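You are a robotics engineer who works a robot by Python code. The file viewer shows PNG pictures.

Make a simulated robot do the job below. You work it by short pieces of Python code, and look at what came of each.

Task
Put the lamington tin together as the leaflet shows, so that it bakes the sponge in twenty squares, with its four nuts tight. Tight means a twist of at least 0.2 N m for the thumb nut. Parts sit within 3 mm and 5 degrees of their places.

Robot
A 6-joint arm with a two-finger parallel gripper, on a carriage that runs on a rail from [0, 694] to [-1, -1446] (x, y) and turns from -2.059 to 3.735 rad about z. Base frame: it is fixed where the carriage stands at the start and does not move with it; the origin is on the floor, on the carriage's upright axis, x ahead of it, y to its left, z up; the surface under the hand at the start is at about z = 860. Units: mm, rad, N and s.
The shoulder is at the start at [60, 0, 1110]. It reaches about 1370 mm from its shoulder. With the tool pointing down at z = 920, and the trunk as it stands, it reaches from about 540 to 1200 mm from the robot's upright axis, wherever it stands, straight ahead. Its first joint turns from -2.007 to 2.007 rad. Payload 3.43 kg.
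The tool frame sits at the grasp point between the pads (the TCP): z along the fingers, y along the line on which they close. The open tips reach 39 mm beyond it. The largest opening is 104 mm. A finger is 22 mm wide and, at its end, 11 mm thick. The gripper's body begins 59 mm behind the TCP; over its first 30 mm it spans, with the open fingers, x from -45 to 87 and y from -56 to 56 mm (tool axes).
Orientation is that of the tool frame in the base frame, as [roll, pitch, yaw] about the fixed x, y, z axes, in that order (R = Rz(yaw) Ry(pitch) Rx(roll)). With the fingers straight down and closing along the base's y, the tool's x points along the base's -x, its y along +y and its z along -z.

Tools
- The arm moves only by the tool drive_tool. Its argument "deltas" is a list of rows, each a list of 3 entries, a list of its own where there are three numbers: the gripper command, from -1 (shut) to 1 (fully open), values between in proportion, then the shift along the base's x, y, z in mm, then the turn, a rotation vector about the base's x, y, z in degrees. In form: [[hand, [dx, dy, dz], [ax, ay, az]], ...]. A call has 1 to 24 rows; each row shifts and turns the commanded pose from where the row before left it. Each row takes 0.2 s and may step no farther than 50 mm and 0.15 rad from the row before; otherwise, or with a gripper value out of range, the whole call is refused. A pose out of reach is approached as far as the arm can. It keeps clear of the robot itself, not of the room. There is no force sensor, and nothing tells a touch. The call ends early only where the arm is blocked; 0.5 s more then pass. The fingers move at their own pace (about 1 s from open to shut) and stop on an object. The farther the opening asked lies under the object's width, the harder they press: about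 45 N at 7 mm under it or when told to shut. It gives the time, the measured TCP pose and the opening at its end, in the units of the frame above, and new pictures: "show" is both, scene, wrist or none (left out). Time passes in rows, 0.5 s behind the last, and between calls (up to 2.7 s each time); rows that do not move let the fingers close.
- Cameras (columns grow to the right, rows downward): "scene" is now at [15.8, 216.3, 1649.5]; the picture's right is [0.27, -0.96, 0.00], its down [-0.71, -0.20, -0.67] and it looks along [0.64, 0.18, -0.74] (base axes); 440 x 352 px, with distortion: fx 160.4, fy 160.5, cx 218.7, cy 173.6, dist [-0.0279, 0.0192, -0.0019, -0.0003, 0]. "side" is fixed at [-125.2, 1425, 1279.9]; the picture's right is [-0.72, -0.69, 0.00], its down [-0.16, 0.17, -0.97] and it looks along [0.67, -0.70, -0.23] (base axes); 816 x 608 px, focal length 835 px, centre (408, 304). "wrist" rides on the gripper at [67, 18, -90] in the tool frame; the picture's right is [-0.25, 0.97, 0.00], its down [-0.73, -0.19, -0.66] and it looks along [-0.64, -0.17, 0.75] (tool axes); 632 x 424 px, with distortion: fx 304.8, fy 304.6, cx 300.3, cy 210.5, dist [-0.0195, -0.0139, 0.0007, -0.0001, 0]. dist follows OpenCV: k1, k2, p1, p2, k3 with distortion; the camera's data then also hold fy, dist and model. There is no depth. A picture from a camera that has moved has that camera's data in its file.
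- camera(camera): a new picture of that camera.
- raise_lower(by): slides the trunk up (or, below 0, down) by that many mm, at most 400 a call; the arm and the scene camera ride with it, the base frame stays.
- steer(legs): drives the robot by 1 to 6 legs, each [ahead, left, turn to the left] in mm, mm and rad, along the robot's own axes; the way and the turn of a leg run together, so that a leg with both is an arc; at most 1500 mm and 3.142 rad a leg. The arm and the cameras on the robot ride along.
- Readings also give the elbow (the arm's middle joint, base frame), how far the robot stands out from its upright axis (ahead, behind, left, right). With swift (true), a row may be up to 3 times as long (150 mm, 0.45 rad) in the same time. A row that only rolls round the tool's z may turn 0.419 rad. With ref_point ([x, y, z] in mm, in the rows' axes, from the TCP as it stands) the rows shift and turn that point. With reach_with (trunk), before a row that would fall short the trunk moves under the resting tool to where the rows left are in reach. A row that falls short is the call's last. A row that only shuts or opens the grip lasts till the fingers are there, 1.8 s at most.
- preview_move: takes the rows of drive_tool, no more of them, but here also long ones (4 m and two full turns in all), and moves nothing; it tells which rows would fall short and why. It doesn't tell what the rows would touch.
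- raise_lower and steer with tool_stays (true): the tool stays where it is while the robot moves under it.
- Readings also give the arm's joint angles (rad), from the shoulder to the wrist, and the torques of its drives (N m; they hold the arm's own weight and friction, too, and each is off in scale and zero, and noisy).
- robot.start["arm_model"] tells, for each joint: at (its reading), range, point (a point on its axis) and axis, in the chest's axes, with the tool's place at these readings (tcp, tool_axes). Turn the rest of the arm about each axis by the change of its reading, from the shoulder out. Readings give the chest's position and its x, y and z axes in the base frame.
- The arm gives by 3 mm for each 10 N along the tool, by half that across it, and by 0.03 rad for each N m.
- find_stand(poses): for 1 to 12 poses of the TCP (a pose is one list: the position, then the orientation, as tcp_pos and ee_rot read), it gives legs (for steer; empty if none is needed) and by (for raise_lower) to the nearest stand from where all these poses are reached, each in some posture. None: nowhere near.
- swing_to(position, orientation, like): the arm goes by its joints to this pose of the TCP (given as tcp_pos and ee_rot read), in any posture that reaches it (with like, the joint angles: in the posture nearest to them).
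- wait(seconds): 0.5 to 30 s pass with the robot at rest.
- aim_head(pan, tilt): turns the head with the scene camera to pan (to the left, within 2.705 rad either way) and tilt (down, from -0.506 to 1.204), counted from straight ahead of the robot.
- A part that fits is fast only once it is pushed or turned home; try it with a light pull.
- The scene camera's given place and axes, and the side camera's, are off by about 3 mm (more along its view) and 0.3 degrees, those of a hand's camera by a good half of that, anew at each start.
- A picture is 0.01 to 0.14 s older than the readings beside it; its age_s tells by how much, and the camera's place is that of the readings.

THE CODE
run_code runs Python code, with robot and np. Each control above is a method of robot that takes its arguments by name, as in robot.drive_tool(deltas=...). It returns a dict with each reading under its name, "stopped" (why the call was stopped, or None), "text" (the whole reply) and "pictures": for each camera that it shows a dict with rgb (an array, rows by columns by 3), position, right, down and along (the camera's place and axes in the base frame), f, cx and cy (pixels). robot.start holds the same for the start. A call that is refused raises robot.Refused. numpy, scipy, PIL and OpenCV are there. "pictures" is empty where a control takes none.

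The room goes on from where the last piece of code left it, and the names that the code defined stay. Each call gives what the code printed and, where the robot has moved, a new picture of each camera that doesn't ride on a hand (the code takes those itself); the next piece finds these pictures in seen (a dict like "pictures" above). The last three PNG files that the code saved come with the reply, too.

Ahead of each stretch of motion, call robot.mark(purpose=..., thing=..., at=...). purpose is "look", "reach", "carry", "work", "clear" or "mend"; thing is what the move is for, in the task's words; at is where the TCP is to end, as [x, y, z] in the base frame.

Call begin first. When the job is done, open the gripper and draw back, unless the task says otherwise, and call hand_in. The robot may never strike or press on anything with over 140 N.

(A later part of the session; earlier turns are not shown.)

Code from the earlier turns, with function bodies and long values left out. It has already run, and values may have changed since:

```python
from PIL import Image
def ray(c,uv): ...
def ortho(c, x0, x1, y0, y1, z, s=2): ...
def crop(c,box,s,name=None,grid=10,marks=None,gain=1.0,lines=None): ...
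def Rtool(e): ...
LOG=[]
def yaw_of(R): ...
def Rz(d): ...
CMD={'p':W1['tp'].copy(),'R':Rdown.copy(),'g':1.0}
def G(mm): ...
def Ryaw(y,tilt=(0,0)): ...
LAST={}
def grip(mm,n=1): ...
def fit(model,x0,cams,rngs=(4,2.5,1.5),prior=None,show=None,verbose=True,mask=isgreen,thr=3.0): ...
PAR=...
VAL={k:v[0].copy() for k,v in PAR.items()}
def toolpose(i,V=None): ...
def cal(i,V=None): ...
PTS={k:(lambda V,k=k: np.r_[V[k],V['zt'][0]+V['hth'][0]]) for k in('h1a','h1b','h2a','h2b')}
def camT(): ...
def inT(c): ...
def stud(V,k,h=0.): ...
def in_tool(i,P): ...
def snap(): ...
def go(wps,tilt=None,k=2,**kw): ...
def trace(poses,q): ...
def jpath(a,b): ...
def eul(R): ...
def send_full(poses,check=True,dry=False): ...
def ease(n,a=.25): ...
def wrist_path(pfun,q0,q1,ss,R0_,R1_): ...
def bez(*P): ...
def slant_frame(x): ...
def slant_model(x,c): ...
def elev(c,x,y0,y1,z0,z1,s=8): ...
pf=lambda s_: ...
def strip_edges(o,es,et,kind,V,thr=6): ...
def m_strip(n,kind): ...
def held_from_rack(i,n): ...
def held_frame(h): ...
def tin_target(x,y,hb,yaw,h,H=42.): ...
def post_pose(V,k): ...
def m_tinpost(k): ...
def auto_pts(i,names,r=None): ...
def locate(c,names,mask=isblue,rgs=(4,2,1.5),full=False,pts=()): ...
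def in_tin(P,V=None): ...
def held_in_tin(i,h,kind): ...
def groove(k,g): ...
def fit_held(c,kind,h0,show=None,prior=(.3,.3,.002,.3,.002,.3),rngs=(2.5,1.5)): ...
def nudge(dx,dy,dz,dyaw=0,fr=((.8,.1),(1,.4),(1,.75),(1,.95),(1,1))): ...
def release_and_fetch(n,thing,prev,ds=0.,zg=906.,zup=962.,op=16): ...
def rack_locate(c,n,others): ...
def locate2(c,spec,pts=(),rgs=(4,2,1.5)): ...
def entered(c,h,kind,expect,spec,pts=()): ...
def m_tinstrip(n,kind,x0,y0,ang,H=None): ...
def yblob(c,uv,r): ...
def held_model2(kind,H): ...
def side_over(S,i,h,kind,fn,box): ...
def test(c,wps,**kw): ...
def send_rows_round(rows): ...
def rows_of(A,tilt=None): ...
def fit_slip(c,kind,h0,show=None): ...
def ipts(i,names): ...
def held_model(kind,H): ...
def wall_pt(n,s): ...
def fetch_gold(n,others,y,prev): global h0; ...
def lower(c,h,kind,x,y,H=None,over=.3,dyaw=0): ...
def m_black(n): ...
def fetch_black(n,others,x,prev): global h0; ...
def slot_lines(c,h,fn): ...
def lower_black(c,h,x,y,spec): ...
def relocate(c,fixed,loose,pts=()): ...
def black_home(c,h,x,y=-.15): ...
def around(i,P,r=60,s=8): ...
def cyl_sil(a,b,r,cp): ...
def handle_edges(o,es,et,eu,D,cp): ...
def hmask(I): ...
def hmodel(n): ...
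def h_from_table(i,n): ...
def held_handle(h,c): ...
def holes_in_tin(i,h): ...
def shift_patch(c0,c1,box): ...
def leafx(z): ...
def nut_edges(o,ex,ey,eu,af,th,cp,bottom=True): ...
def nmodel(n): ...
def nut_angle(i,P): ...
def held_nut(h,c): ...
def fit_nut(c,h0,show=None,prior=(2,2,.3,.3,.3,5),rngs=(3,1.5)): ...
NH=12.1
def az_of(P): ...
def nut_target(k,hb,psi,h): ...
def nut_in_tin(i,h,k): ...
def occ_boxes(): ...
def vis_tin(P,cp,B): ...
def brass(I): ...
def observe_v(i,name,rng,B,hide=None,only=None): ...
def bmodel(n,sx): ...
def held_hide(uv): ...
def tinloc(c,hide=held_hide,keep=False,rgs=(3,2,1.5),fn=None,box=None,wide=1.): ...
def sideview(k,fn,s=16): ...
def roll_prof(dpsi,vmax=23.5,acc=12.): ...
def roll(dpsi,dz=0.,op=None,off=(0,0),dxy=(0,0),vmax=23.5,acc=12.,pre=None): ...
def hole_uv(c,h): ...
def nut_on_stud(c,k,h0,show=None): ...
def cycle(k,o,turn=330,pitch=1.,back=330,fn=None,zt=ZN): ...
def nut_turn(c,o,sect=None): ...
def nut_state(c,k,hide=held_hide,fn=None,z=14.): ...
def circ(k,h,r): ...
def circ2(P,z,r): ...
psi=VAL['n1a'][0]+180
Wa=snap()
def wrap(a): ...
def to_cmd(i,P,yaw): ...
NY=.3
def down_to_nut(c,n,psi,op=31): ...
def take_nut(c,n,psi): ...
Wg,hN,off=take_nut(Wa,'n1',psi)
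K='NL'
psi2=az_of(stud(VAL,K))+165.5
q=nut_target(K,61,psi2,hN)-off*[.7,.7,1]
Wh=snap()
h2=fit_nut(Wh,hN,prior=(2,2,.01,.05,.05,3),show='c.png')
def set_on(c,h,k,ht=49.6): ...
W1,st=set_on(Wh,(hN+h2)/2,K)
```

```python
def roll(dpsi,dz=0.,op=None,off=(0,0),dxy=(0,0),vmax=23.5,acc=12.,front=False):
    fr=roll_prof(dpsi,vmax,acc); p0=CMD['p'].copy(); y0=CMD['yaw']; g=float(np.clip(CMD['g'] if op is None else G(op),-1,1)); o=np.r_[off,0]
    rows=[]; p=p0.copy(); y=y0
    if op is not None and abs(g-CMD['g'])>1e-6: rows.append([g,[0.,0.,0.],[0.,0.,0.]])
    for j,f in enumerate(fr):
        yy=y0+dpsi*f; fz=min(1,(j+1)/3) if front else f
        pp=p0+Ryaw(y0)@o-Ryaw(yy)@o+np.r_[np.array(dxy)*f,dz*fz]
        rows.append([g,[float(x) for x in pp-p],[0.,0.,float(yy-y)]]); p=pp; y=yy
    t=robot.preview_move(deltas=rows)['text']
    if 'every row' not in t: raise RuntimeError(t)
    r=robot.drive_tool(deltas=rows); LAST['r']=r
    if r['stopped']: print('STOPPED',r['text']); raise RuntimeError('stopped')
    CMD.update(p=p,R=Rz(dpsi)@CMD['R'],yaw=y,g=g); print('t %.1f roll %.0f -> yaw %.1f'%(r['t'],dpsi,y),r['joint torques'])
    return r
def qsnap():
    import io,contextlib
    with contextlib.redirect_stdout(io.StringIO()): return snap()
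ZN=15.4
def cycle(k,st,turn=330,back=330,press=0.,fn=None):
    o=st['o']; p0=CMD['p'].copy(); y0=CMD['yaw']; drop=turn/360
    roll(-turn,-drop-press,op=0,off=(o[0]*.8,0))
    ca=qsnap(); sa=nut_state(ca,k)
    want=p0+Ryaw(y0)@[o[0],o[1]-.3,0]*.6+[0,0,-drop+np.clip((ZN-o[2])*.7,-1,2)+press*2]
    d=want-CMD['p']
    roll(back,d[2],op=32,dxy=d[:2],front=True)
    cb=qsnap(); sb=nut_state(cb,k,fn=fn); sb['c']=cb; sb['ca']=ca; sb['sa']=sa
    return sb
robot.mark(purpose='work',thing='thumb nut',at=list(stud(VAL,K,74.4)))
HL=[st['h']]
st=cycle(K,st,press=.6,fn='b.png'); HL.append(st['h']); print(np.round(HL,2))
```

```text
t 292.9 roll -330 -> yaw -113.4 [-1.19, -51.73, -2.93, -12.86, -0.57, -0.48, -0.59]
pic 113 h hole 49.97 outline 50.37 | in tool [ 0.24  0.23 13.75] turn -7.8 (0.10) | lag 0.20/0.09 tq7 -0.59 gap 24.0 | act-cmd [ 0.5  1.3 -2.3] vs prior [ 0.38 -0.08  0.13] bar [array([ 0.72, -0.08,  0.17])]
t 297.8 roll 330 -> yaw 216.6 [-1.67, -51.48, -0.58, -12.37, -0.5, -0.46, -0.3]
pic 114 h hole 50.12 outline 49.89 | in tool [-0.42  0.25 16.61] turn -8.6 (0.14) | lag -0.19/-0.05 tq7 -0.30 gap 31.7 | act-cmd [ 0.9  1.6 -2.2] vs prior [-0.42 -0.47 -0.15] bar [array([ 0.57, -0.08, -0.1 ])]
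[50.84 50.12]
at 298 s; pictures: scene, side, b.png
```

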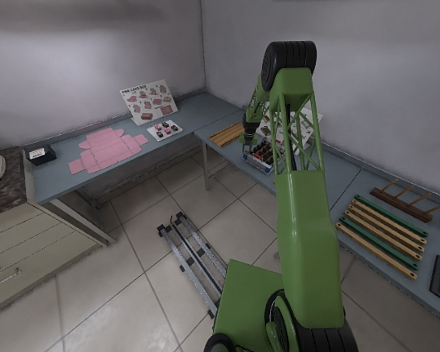

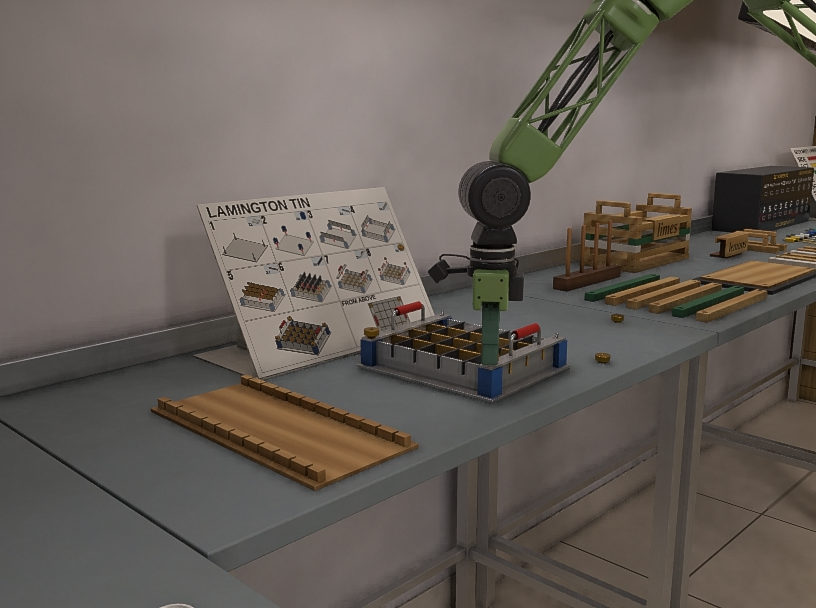

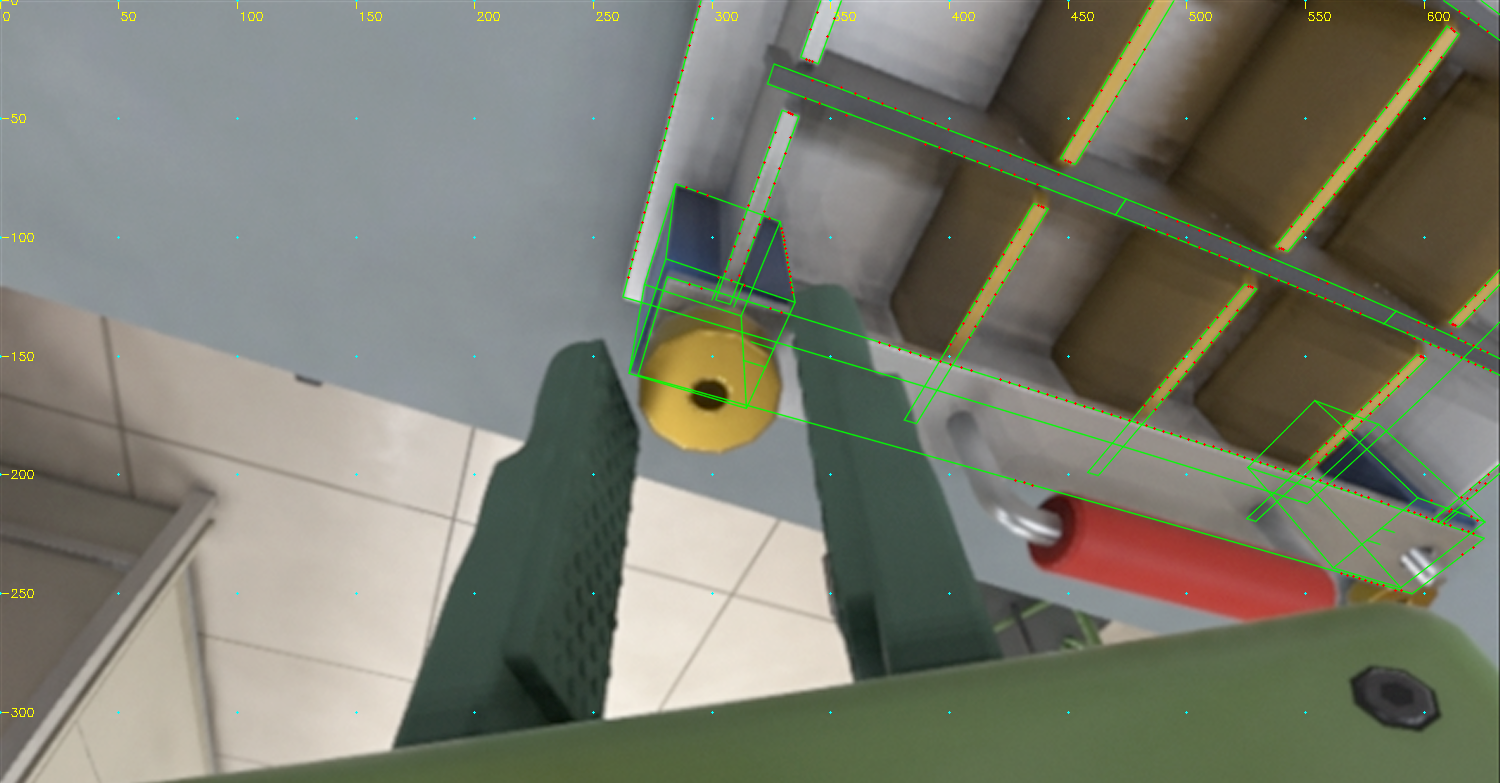

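```python
for j in range(3):
    st=cycle(K,st,fn='b.png'); HL.append(st['h'])
    if not(.55<HL[-2]-HL[-1]<1.3 and np.abs(st['o'][:2]-[0,.3]).max()<1.8): print('check'); break
print(np.round(HL,2))
```

```text
t 302.9 roll -330 -> yaw -113.4 [-1.64, -51.07, -0.54, -11.59, -0.65, -0.4, -0.36]
pic 115 h hole 49.01 outline 49.41 | in tool [-0.41  0.2  16.15] turn -8.4 (0.12) | lag -0.45/-0.48 tq7 -0.36 gap 25.6 | act-cmd [ 0.9  1.6 -2.9] vs prior [-0.5  -0.73 -0.04] bar [array([ 0.8 , -0.08,  0.23])]
t 307.6 roll 330 -> yaw 216.6 [-0.78, -52.37, -1.52, -12.82, -0.39, -0.31, -0.21]
pic 116 h hole 49.14 outline 49.02 | in tool [ 0.01  0.75 14.35] turn -8.7 (0.16) | lag -0.15/0.01 tq7 -0.21 gap 32.3 | act-cmd [ 0.5  1.9 -3.7] vs prior [ 0.33  0.31 -0.19] bar [array([ 0.58, -0.15, -0.09])]
t 312.6 roll -330 -> yaw -113.4 [-1.55, -52.44, -0.81, -12.76, -0.46, -0.55, -0.28]
pic 117 h hole 48.06 outline 48.50 | in tool [ 0.04  0.25 13.76] turn -8.2 (0.12) | lag -0.13/-0.08 tq7 -0.28 gap 25.5 | act-cmd [ 0.8  1.4 -4.4] vs prior [-0.74  0.42 -0.07] bar [array([ 0.73, -0.08,  0.16])]
t 317.3 roll 330 -> yaw 216.6 [0.01, -53.18, -1.27, -11.59, -0.53, -0.49, 0.15]
pic 118 h hole 48.02 outline 47.95 | in tool [ 0.46  0.58 14.82] turn -7.8 (0.15) | lag 0.06/0.18 tq7 0.15 gap 32.4 | act-cmd [ 0.   1.8 -4.1] vs prior [-0.15 -0.02 -0.14] bar [array([ 0.65, -0.18, -0.11])]
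t 322.4 roll -330 -> yaw -113.4 [-2.46, -51.78, -0.53, -16.48, -0.27, -1.13, -0.29]
pic 119 h hole 47.22 outline 47.57 | in tool [ 0.62  0.28 14.46] turn -7.6 (0.14) | lag -0.14/-0.08 tq7 -0.29 gap 23.8 | act-cmd [ 0.1  1.3 -4.4] vs prior [ 0.26 -0.56 -0.03] bar [array([ 0.68, -0.08,  0.2 ])]
t 327.1 roll 330 -> yaw 216.6 [-0.91, -50.42, -1.23, -12.19, -0.48, -0.26, -0.23]
pic 120 h hole 47.13 outline 47.00 | in tool [-0.41 -0.64 14.72] turn -7.5 (0.14) | lag -0.13/-0.05 tq7 -0.23 gap 32.1 | act-cmd [ 1.2  1.3 -4.6] vs prior [ 0.02 -1.44 -0.12] bar [array([ 0.64, -0.19, -0.1 ])]
[50.84 50.12 49.14 48.02 47.13]
at 327 s; pictures: scene, side, b.png
```

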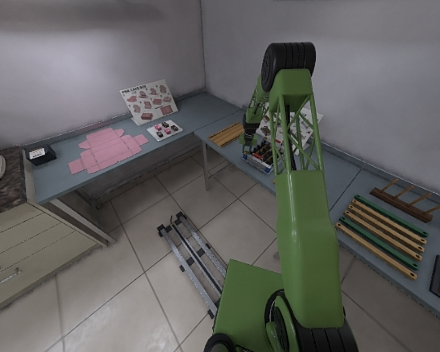

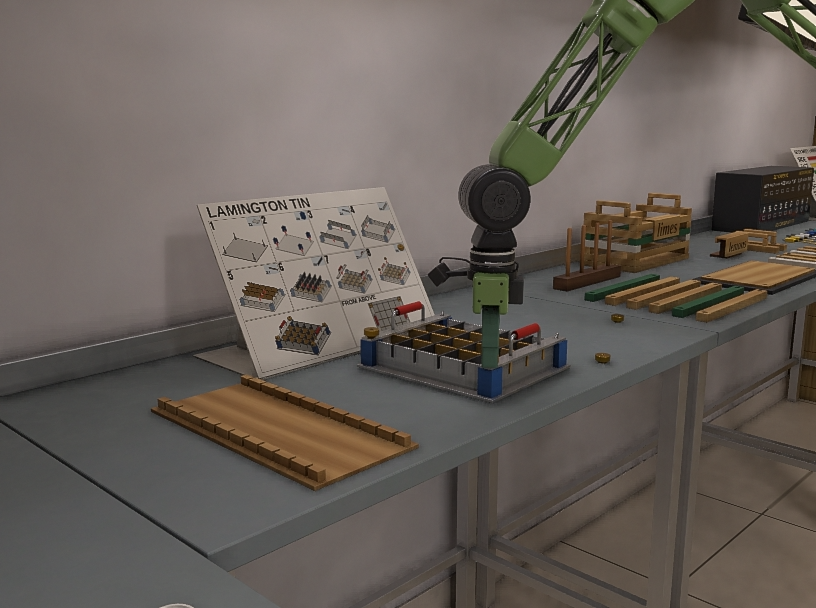

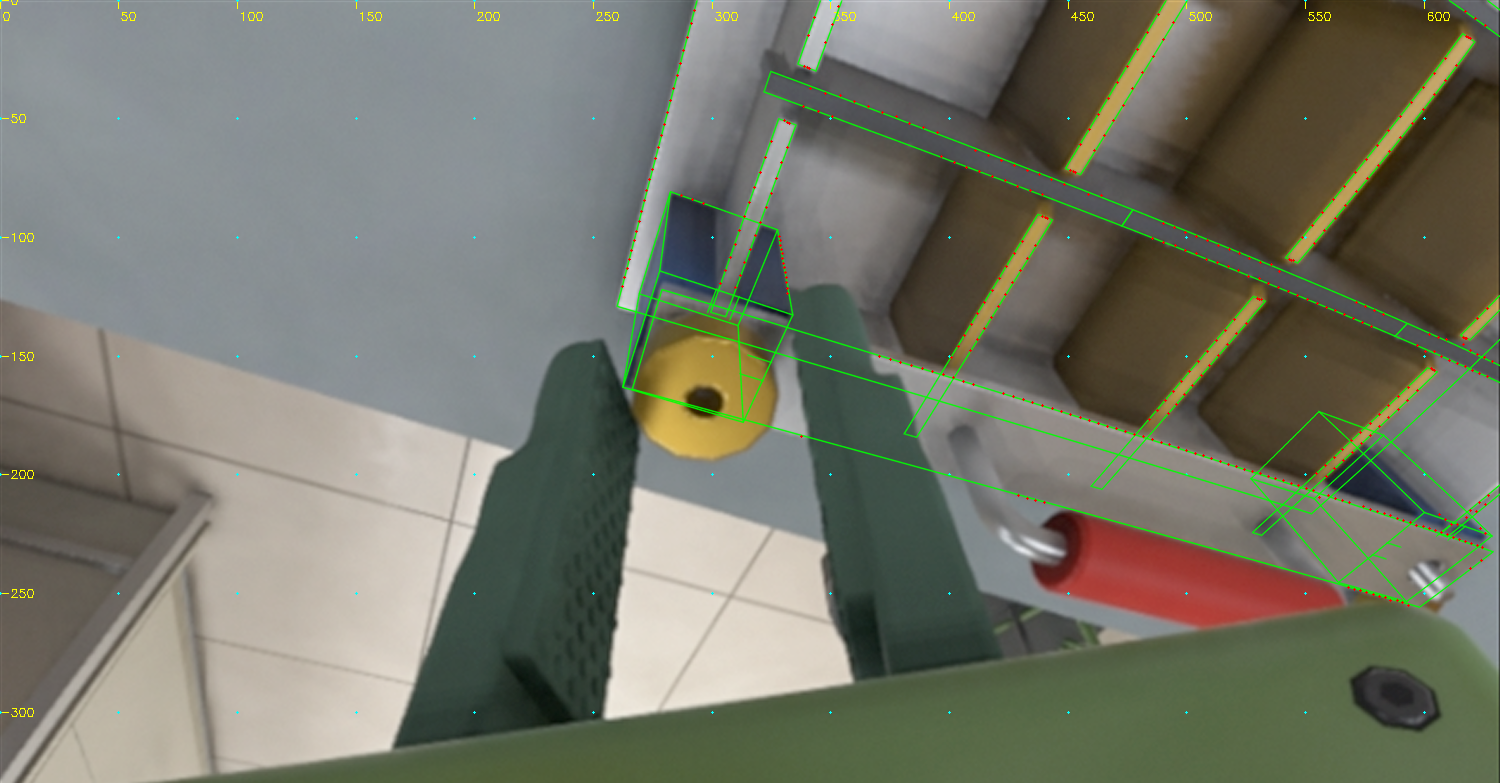

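```python
def finish(k,st,turn=165):
    o=st['o']
    roll(-turn,-.35,op=0,off=(o[0]*.8,0)); ca=qsnap(); sa=nut_state(ca,k)
    roll(-40,0,vmax=12,acc=6); cb=qsnap(); sb=nut_state(cb,k,fn='b.png')
    d=(sb['a']-sa['a']+15)%30-15; print('nut against the pads in the last 40 deg: %.1f (0: followed, -10: stood still)'%d)
    Image.fromarray(np.hstack([crop(cal(c_['id']),(245,105,355,205),6.3,None,20,gain=1.4) for c_ in(ca,cb)])).save('a.png')
    return sa,sb
sa,sb=finish(K,st)
```

```text
t 330.6 roll -165 -> yaw 51.6 [-0.93, -54.37, -1.37, -13.27, -0.38, -0.31, 0.3]
pic 121 h hole 47.70 outline 46.63 | in tool [-1.06  0.37 13.04] turn 7.2 (0.15) | lag 0.35/0.40 tq7 0.30 gap 24.0 | act-cmd [ 0.6  0.9 -5.4] vs prior [ 1.17  0.3  -0.08] bar [array([0.51, 0.45, 0.14]), array([ 0.57, -0.08, -0.06])]
t 332.0 roll -40 -> yaw 11.6 [-1.67, -55.19, 0.04, -13.85, -0.51, -0.53, -0.1]
pic 122 h hole 47.92 outline 46.97 | in tool [ 0.24  0.24 13.96] turn 8.3 (0.17) | lag 0.24/0.24 tq7 -0.10 gap 26.0 | act-cmd [ 1.1  1.7 -4.3] vs prior [ 0.27 -0.72  0.02] bar [array([ 0.73, -0.08,  0.12])]
nut against the pads in the last 40 deg: 1.1 (0: followed, -10: stood still)
at 332 s; pictures: scene, side, b.png, a.png
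```

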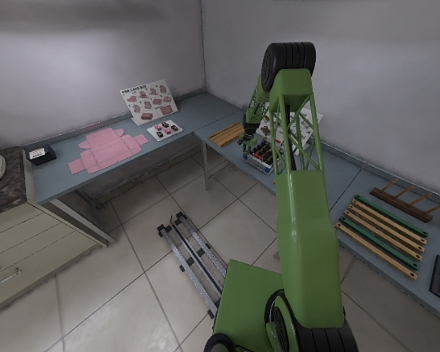

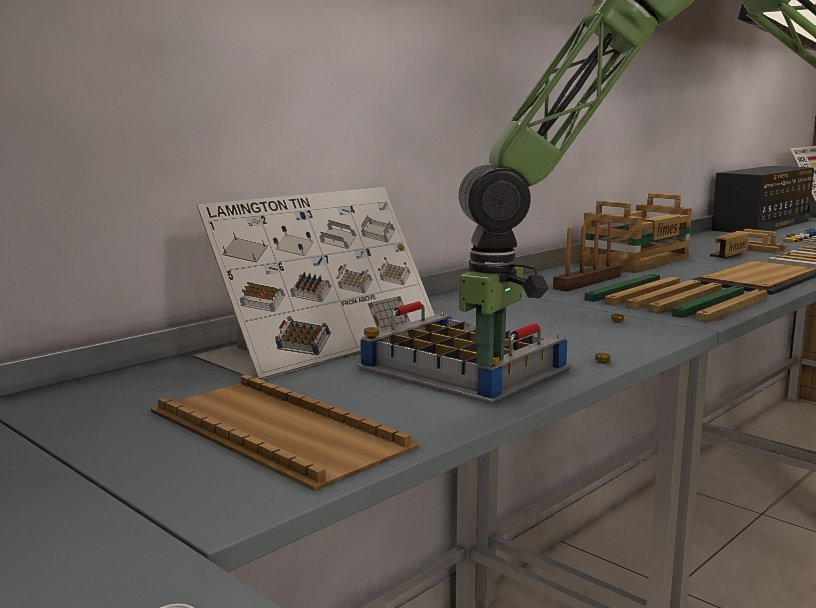

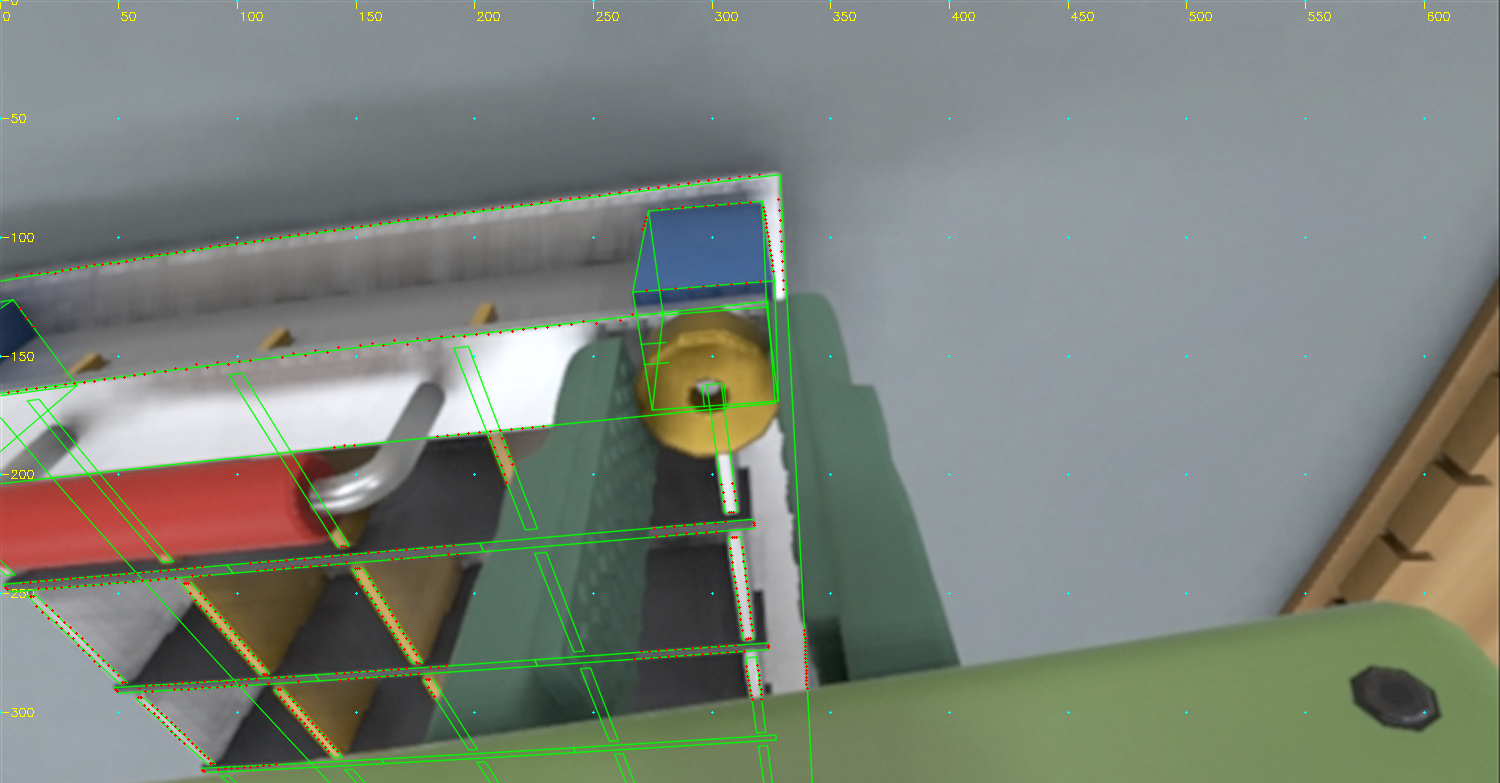

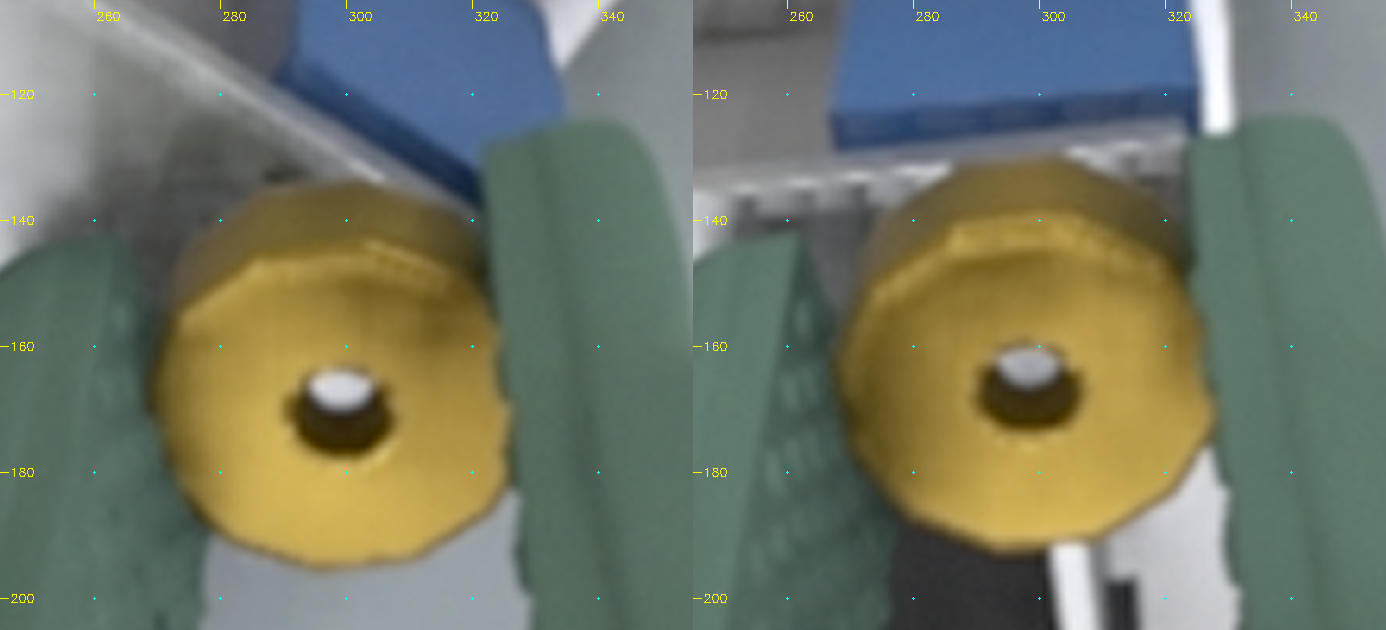

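```python
def nut_state(c,k,hide=held_hide,fn=None,z=14.,show=None):
    import io,contextlib
    with contextlib.redirect_stdout(io.StringIO()): tinloc(c,fn=fn)
    i=c['id']; cc=cal(i); s=stud(VAL,k,0); uv=hole_uv(c,[0,.3,z]); p,R=toolpose(i)
    def onax(d):
        t=((s-cc['position'])[:2]@d[:2])/(d[:2]@d[:2]); return cc['position']+d*t
    P=onax(ray(cc,uv)[0]); o=in_tool(i,P); hh=in_tin(P)[2]-NH
    for it in range(2):
        a,amp,x=nut_turn(c,o)
        hf=fit(held_nut,np.r_[o,0,0,a],[inT(c)],rngs=(2.5,1.5),prior=(2,2,.01,.05,.05,.01),verbose=False,show=show)
        P2=onax((p+R@hf[:3])-cc['position']); h2=in_tin(P2)[2]-NH; o=in_tool(i,P2)
    a,amp,x=nut_turn(c,o)
    dy=wrap(yaw_of(R)-c['cmd'][3]); dr=wrap(yaw_of(Rtool(c['r']['ee_rot']))-c['cmd'][3])
    world=(yaw_of(R)-a)%30
    print('pic %d h hole %.2f outline %.2f | in tool %s turn %.1f (%.2f) flats in room %.1f | lag %.2f/%.2f tq7 %.2f gap %.1f | act-cmd %s vs prior %s bar %s'%(i,hh,h2,np.round(o,2),a,amp,world,dy,dr,c['r']['joint torques'][6],c['r']['finger_gap'],np.round(p-c['cmd'][:3],1),np.round((VAL['c%d'%i]-PAR['c%d'%i][0])[[0,1,5]],2),[np.round(tinloc.parts[n],2) for n in('bF','bN') if n in tinloc.parts]))
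    return dict(o=o,h=h2,hh=hh,a=a,lag=dy,w=world)
for i in(104,105,106,107): nut_state(LOG[i],'FL')
nut_state(LOG[120],K); nut_state(LOG[121],K,show='a.png'); nut_state(LOG[122],K,show='b.png')
def topview(i,k,h,s=22):
    P=stud(VAL,k,h); return ortho(cal(i),P[0]-16,P[0]+16,P[1]-16,P[1]+16,P[2],s=s)
Image.fromarray(np.hstack([topview(121,K,58.9),topview(122,K,58.9)])).save('c.png')
```

```text
pic 104 h hole 47.20 outline 47.46 | in tool [ 1.39  0.14 13.05] turn 14.5 (0.12) flats in room 12.5 | lag -0.11/-0.04 tq7 -0.23 gap 25.0 | act-cmd [ 0.2  0.1 -2.5] vs prior [ 0.26 -0.54 -0.07] bar [array([0.66, 0.45, 0.2 ])]
pic 105 h hole 47.05 outline 47.15 | in tool [-1.21  1.23 13.18] turn 14.6 (0.15) flats in room 12.4 | lag -0.11/-0.01 tq7 -0.14 gap 31.5 | act-cmd [ 1.7  2.  -2.7] vs prior [-0.14 -0.36 -0.12] bar [array([0.61, 0.45, 0.21])]
pic 106 h hole 47.16 outline 47.15 | in tool [-0.11  0.91 14.97] turn 14.3 (0.15) flats in room 12.5 | lag -0.27/-0.18 tq7 -0.29 gap 31.5 | act-cmd [ 1.4  2.1 -2.8] vs prior [-0.43 -0.36 -0.13] bar [array([0.56, 0.45, 0.16])]
pic 107 h hole 46.80 outline 46.76 | in tool [ 0.45  0.24 15.42] turn 5.7 (0.16) flats in room 12.1 | lag 0.65/0.74 tq7 0.01 gap 25.4 | act-cmd [ 1.2  1.7 -2.6] vs prior [ 0.24 -0.65 -0.02] bar [array([0.52, 0.45, 0.11]), array([ 0.5 , -0.08, -0.05])]
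pic 120 h hole 47.12 outline 46.96 | in tool [-0.45 -0.53 14.89] turn -7.4 (0.14) flats in room 13.9 | lag -0.13/-0.05 tq7 -0.23 gap 32.1 | act-cmd [ 1.2  1.3 -4.6] vs prior [ 0.03 -1.44 -0.12] bar [array([ 0.64, -0.19, -0.1 ])]
pic 121 h hole 47.70 outline 46.48 | in tool [-1.15  0.74 14.26] turn 6.9 (0.15) flats in room 15.1 | lag 0.35/0.40 tq7 0.30 gap 24.0 | act-cmd [ 0.6  0.9 -5.4] vs prior [ 1.17  0.3  -0.08] bar [array([0.51, 0.45, 0.14]), array([ 0.57, -0.08, -0.06])]
pic 122 h hole 47.91 outline 46.93 | in tool [ 0.16  0.5  14.95] turn 8.9 (0.18) flats in room 2.9 | lag 0.25/0.24 tq7 -0.10 gap 26.0 | act-cmd [ 1.1  1.7 -4.3] vs prior [ 0.27 -0.74  0.02] bar [array([ 0.74, -0.08,  0.12])]
at 332 s; pictures: a.png, b.png, c.png
```

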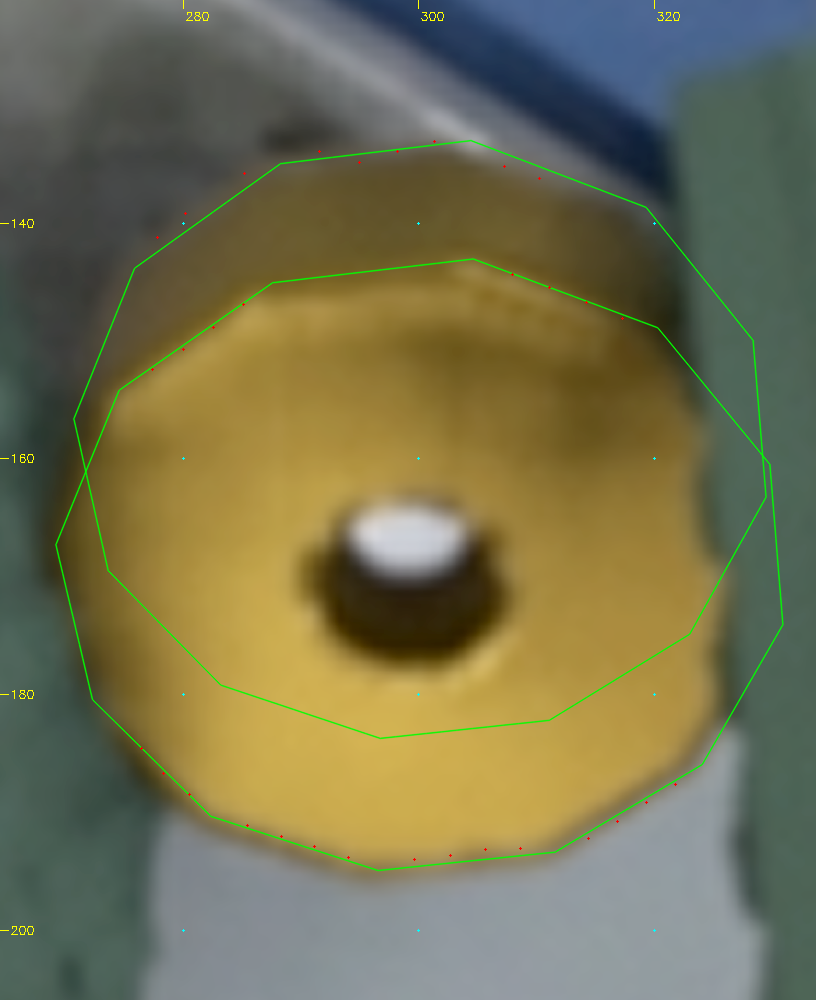

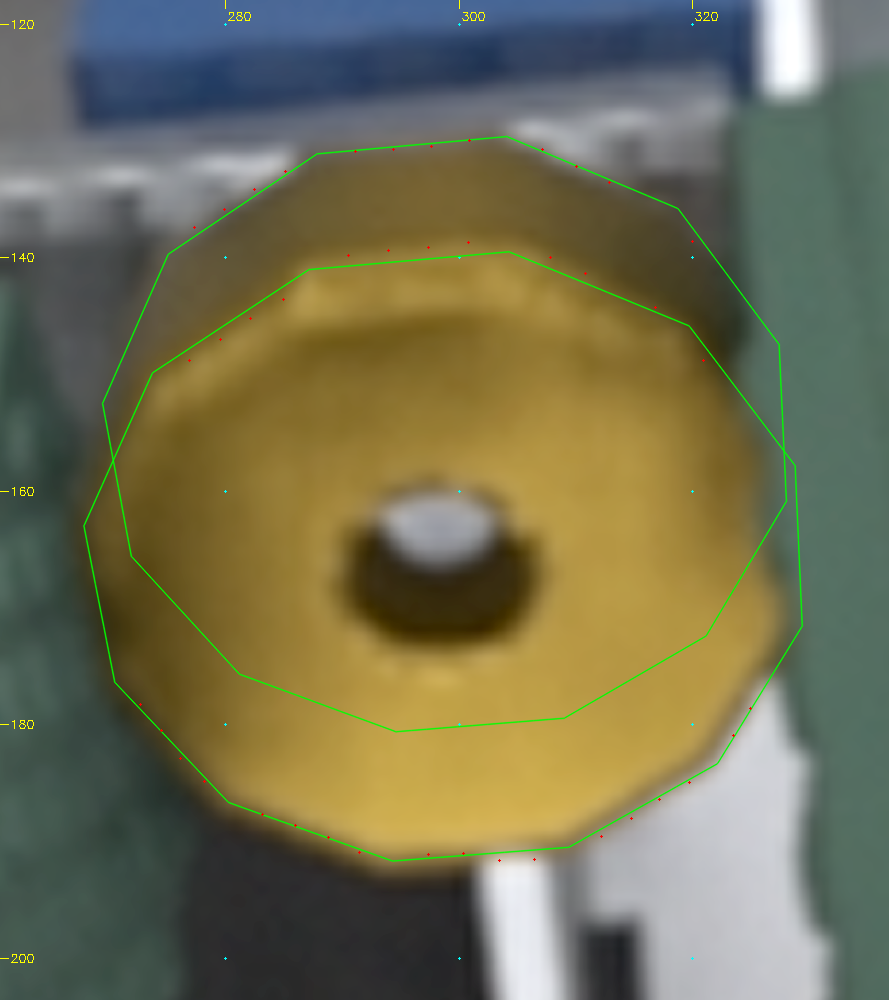

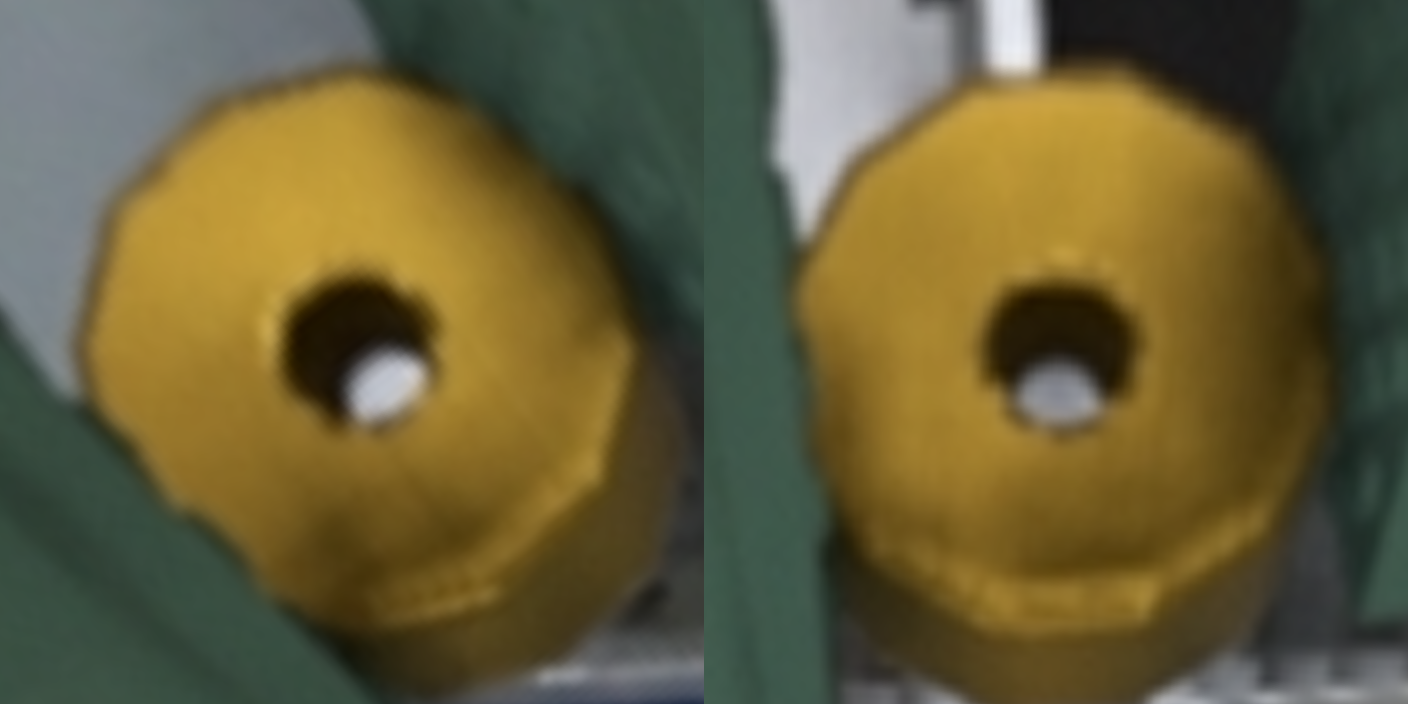

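```python
def twist(k,a=45):
    roll(-a,0,vmax=12,acc=6); c=qsnap(); return nut_state(c,k,show='a.png')
s3=twist(K)
```

```text
t 333.3 roll -45 -> yaw -33.4 [-1.2, -52.98, -1.52, -10.98, -0.63, 0.13, -0.34]
pic 123 h hole 48.18 outline 47.29 | in tool [ 0.78 -0.09 15.03] turn -4.7 (0.12) flats in room 1.7 | lag 0.35/0.25 tq7 -0.34 gap 26.0 | act-cmd [ 1.2  1.5 -3.8] vs prior [ 0.34 -0.97  0.06] bar [array([ 0.66, -0.08, -0.09])]
at 333 s; pictures: scene, side, a.png
```

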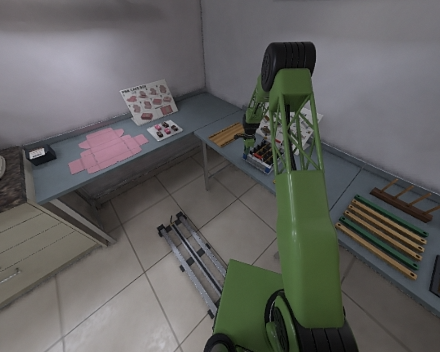

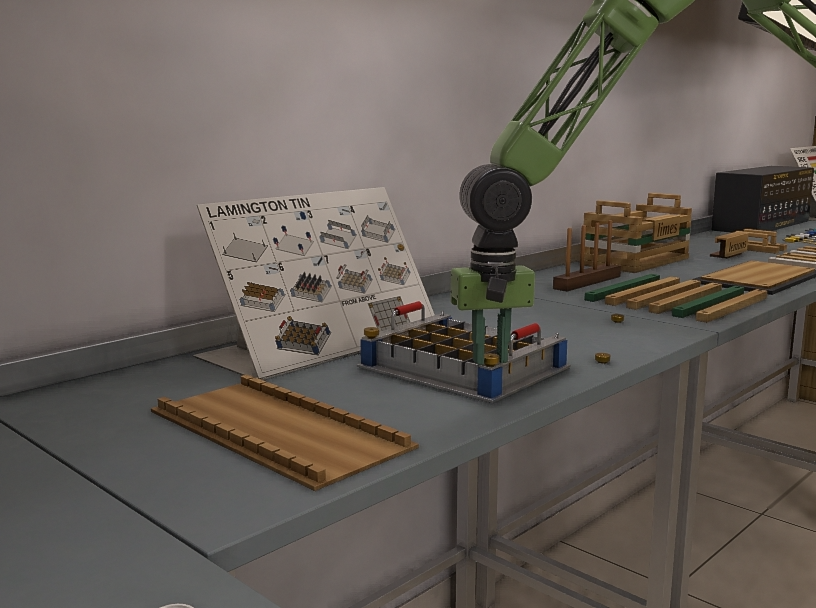

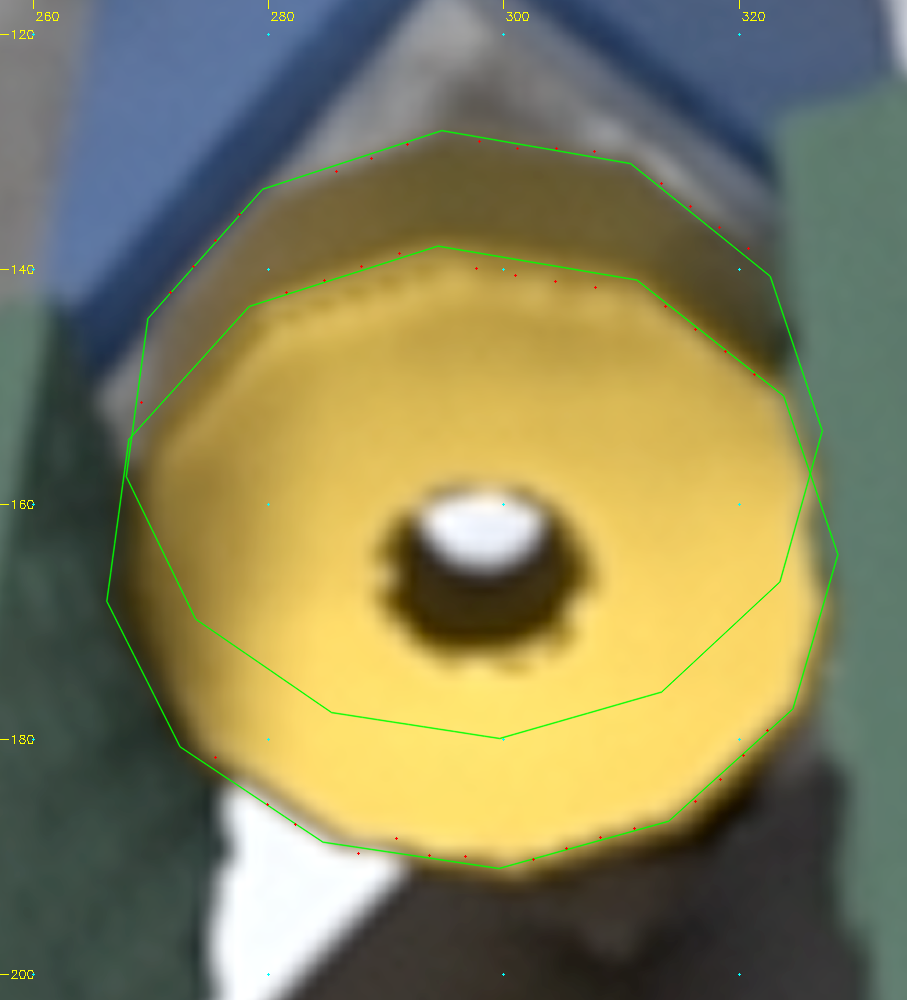

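```python
def tq_series(n=4):
    out=[]
    for j in range(n):
        r=robot.wait(seconds=.5); LAST['r']=r; out.append((r['joint torques'][6],round(wrap(yaw_of(Rtool(r['ee_rot']))-CMD['yaw']),2)))
    return out
r=roll(-2,0,vmax=12,acc=6); print(r['joint torques'][6],wrap(yaw_of(Rtool(r['ee_rot']))-CMD['yaw']),r['finger_gap'])
print(tq_series(4))
c=qsnap(); s4=nut_state(c,K)
T=np.array([c_['r']['joint torques'][6] for c_ in LOG[:92] if 'r' in c_]); print(T.mean(),T.std())
```

```text
t 333.8 roll -2 -> yaw -35.4 [2.41, -51.32, -1.22, -10.3, -0.69, 0.32, -0.3]
-0.3 0.24316138782060648 25.7
[(-0.04, np.float64(0.13)), (-0.12, np.float64(0.13)), (-0.26, np.float64(0.01)), (-0.34, np.float64(0.01))]
pic 124 h hole 48.08 outline 47.27 | in tool [ 0.66 -0.04 14.84] turn -7.0 (0.14) flats in room 1.7 | lag 0.10/0.01 tq7 -0.34 gap 25.7 | act-cmd [ 1.   1.5 -4. ] vs prior [ 0.5  -0.99  0.04] bar [array([ 0.53, -0.08, -0.09])]
-0.2962068965517241 0.16784805238092507
at 336 s; pictures: scene, side
```

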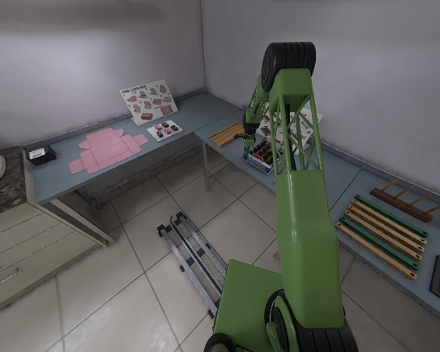

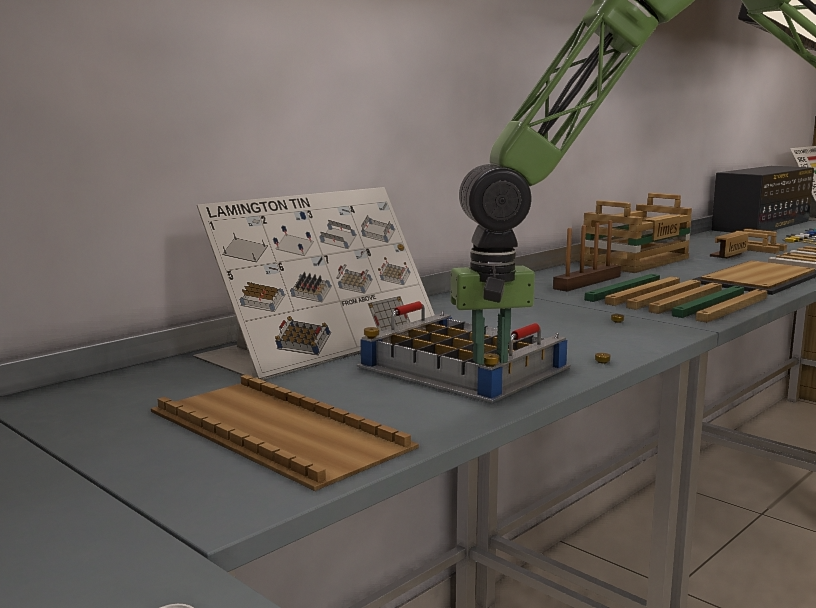

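```python
print('before',LAST['r']['joint torques'],LAST['r']['tcp_pos'])
nudge(0,0,-7,0,fr=((1,.3),(1,.7),(1,1)))
c=qsnap(); s5=nut_state(c,K,show='a.png'); print(s5['o']-s4['o'])
```

```text
before [1.57, -52.73, -0.62, -9.64, -0.72, 0.06, -0.34] [599.4, 506.6, 941.1]
3 rows; cmd [597.87 503.77 937.72] yaw -35.40
t 336.6 tcp [599.3, 506.6, 941.1] yaw -35.44 tilt [ 0.09 -0.13 -0.  ] gap 25.7 stop None tq [1.98, -42.3, -0.12, -3.71, -0.82, 0.07, -0.45]
q [-0.316, 0.899, 0.0, 1.623, 0.0, 0.618, 1.51] FK-cmd [0.37 2.4  3.3 ] 0.01 [ 0.07 -0.06]
pic 125 h hole 48.07 outline 47.26 | in tool [ 0.68 -0.06 14.81] turn -8.1 (0.13) flats in room 2.7 | lag 0.04/-0.04 tq7 -0.45 gap 25.7 | act-cmd [1.  1.5 2.9] vs prior [ 0.52 -1.03  0.04] bar [array([ 0.47, -0.08, -0.13])]
[ 0.02 -0.02 -0.03]
at 337 s; pictures: scene, side, a.png
```

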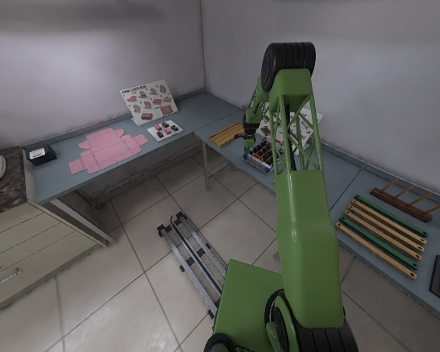

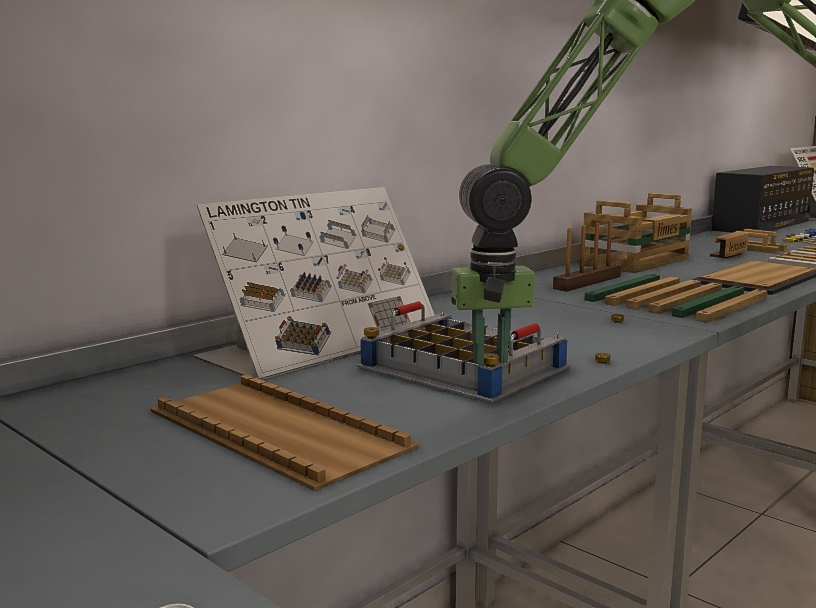

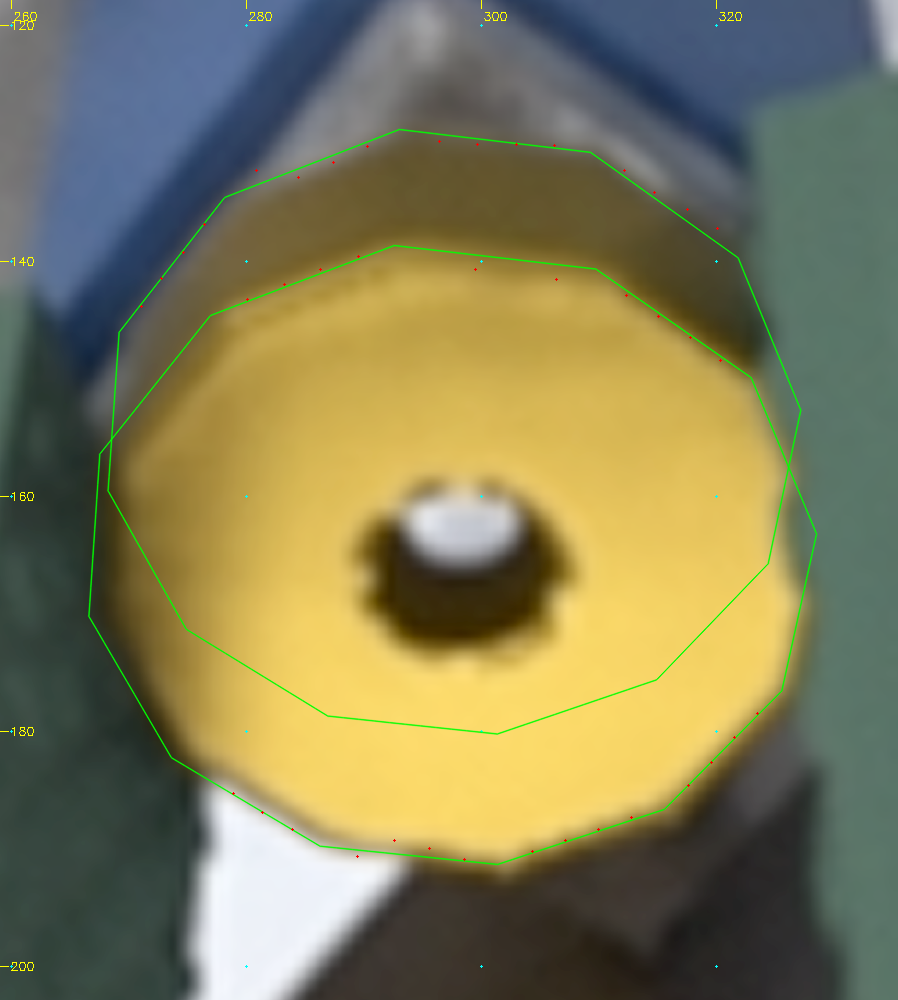

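```python
sideview('NL','b.png',s=18)
nudge(0,0,-8,0,fr=((1,.3),(1,.7),(1,1)))
c=qsnap(); s6=nut_state(c,K,show='a.png'); print(s6['o']-s4['o'])
sideview('NL','c.png',s=18);
```

```text
3 rows; cmd [597.87 503.77 929.72] yaw -35.40
t 337.5 tcp [598.3, 505.8, 940.9] yaw -35.84 tilt [ 0.34 -0.17 -0.  ] gap 25.7 stop None tq [0.7, -32.24, -0.17, 1.24, -0.81, -0.04, -0.49]
q [-0.318, 0.901, 0.0, 1.625, 0.0, 0.611, 1.517] FK-cmd [-0.97  3.52  8.95] -0.27 [ 0.21 -0.16]
pic 126 h hole 48.14 outline 47.31 | in tool [ 0.66 -0.05 13.66] turn -7.9 (0.14) flats in room 2.2 | lag -0.33/-0.44 tq7 -0.49 gap 25.7 | act-cmd [1.  1.4 9.8] vs prior [ 0.09 -0.44  0.06] bar [array([ 0.46, -0.08, -0.13])]
[-0.01 -0.01 -1.18]
at 338 s; pictures: scene, side, b.png, a.png, c.png
```

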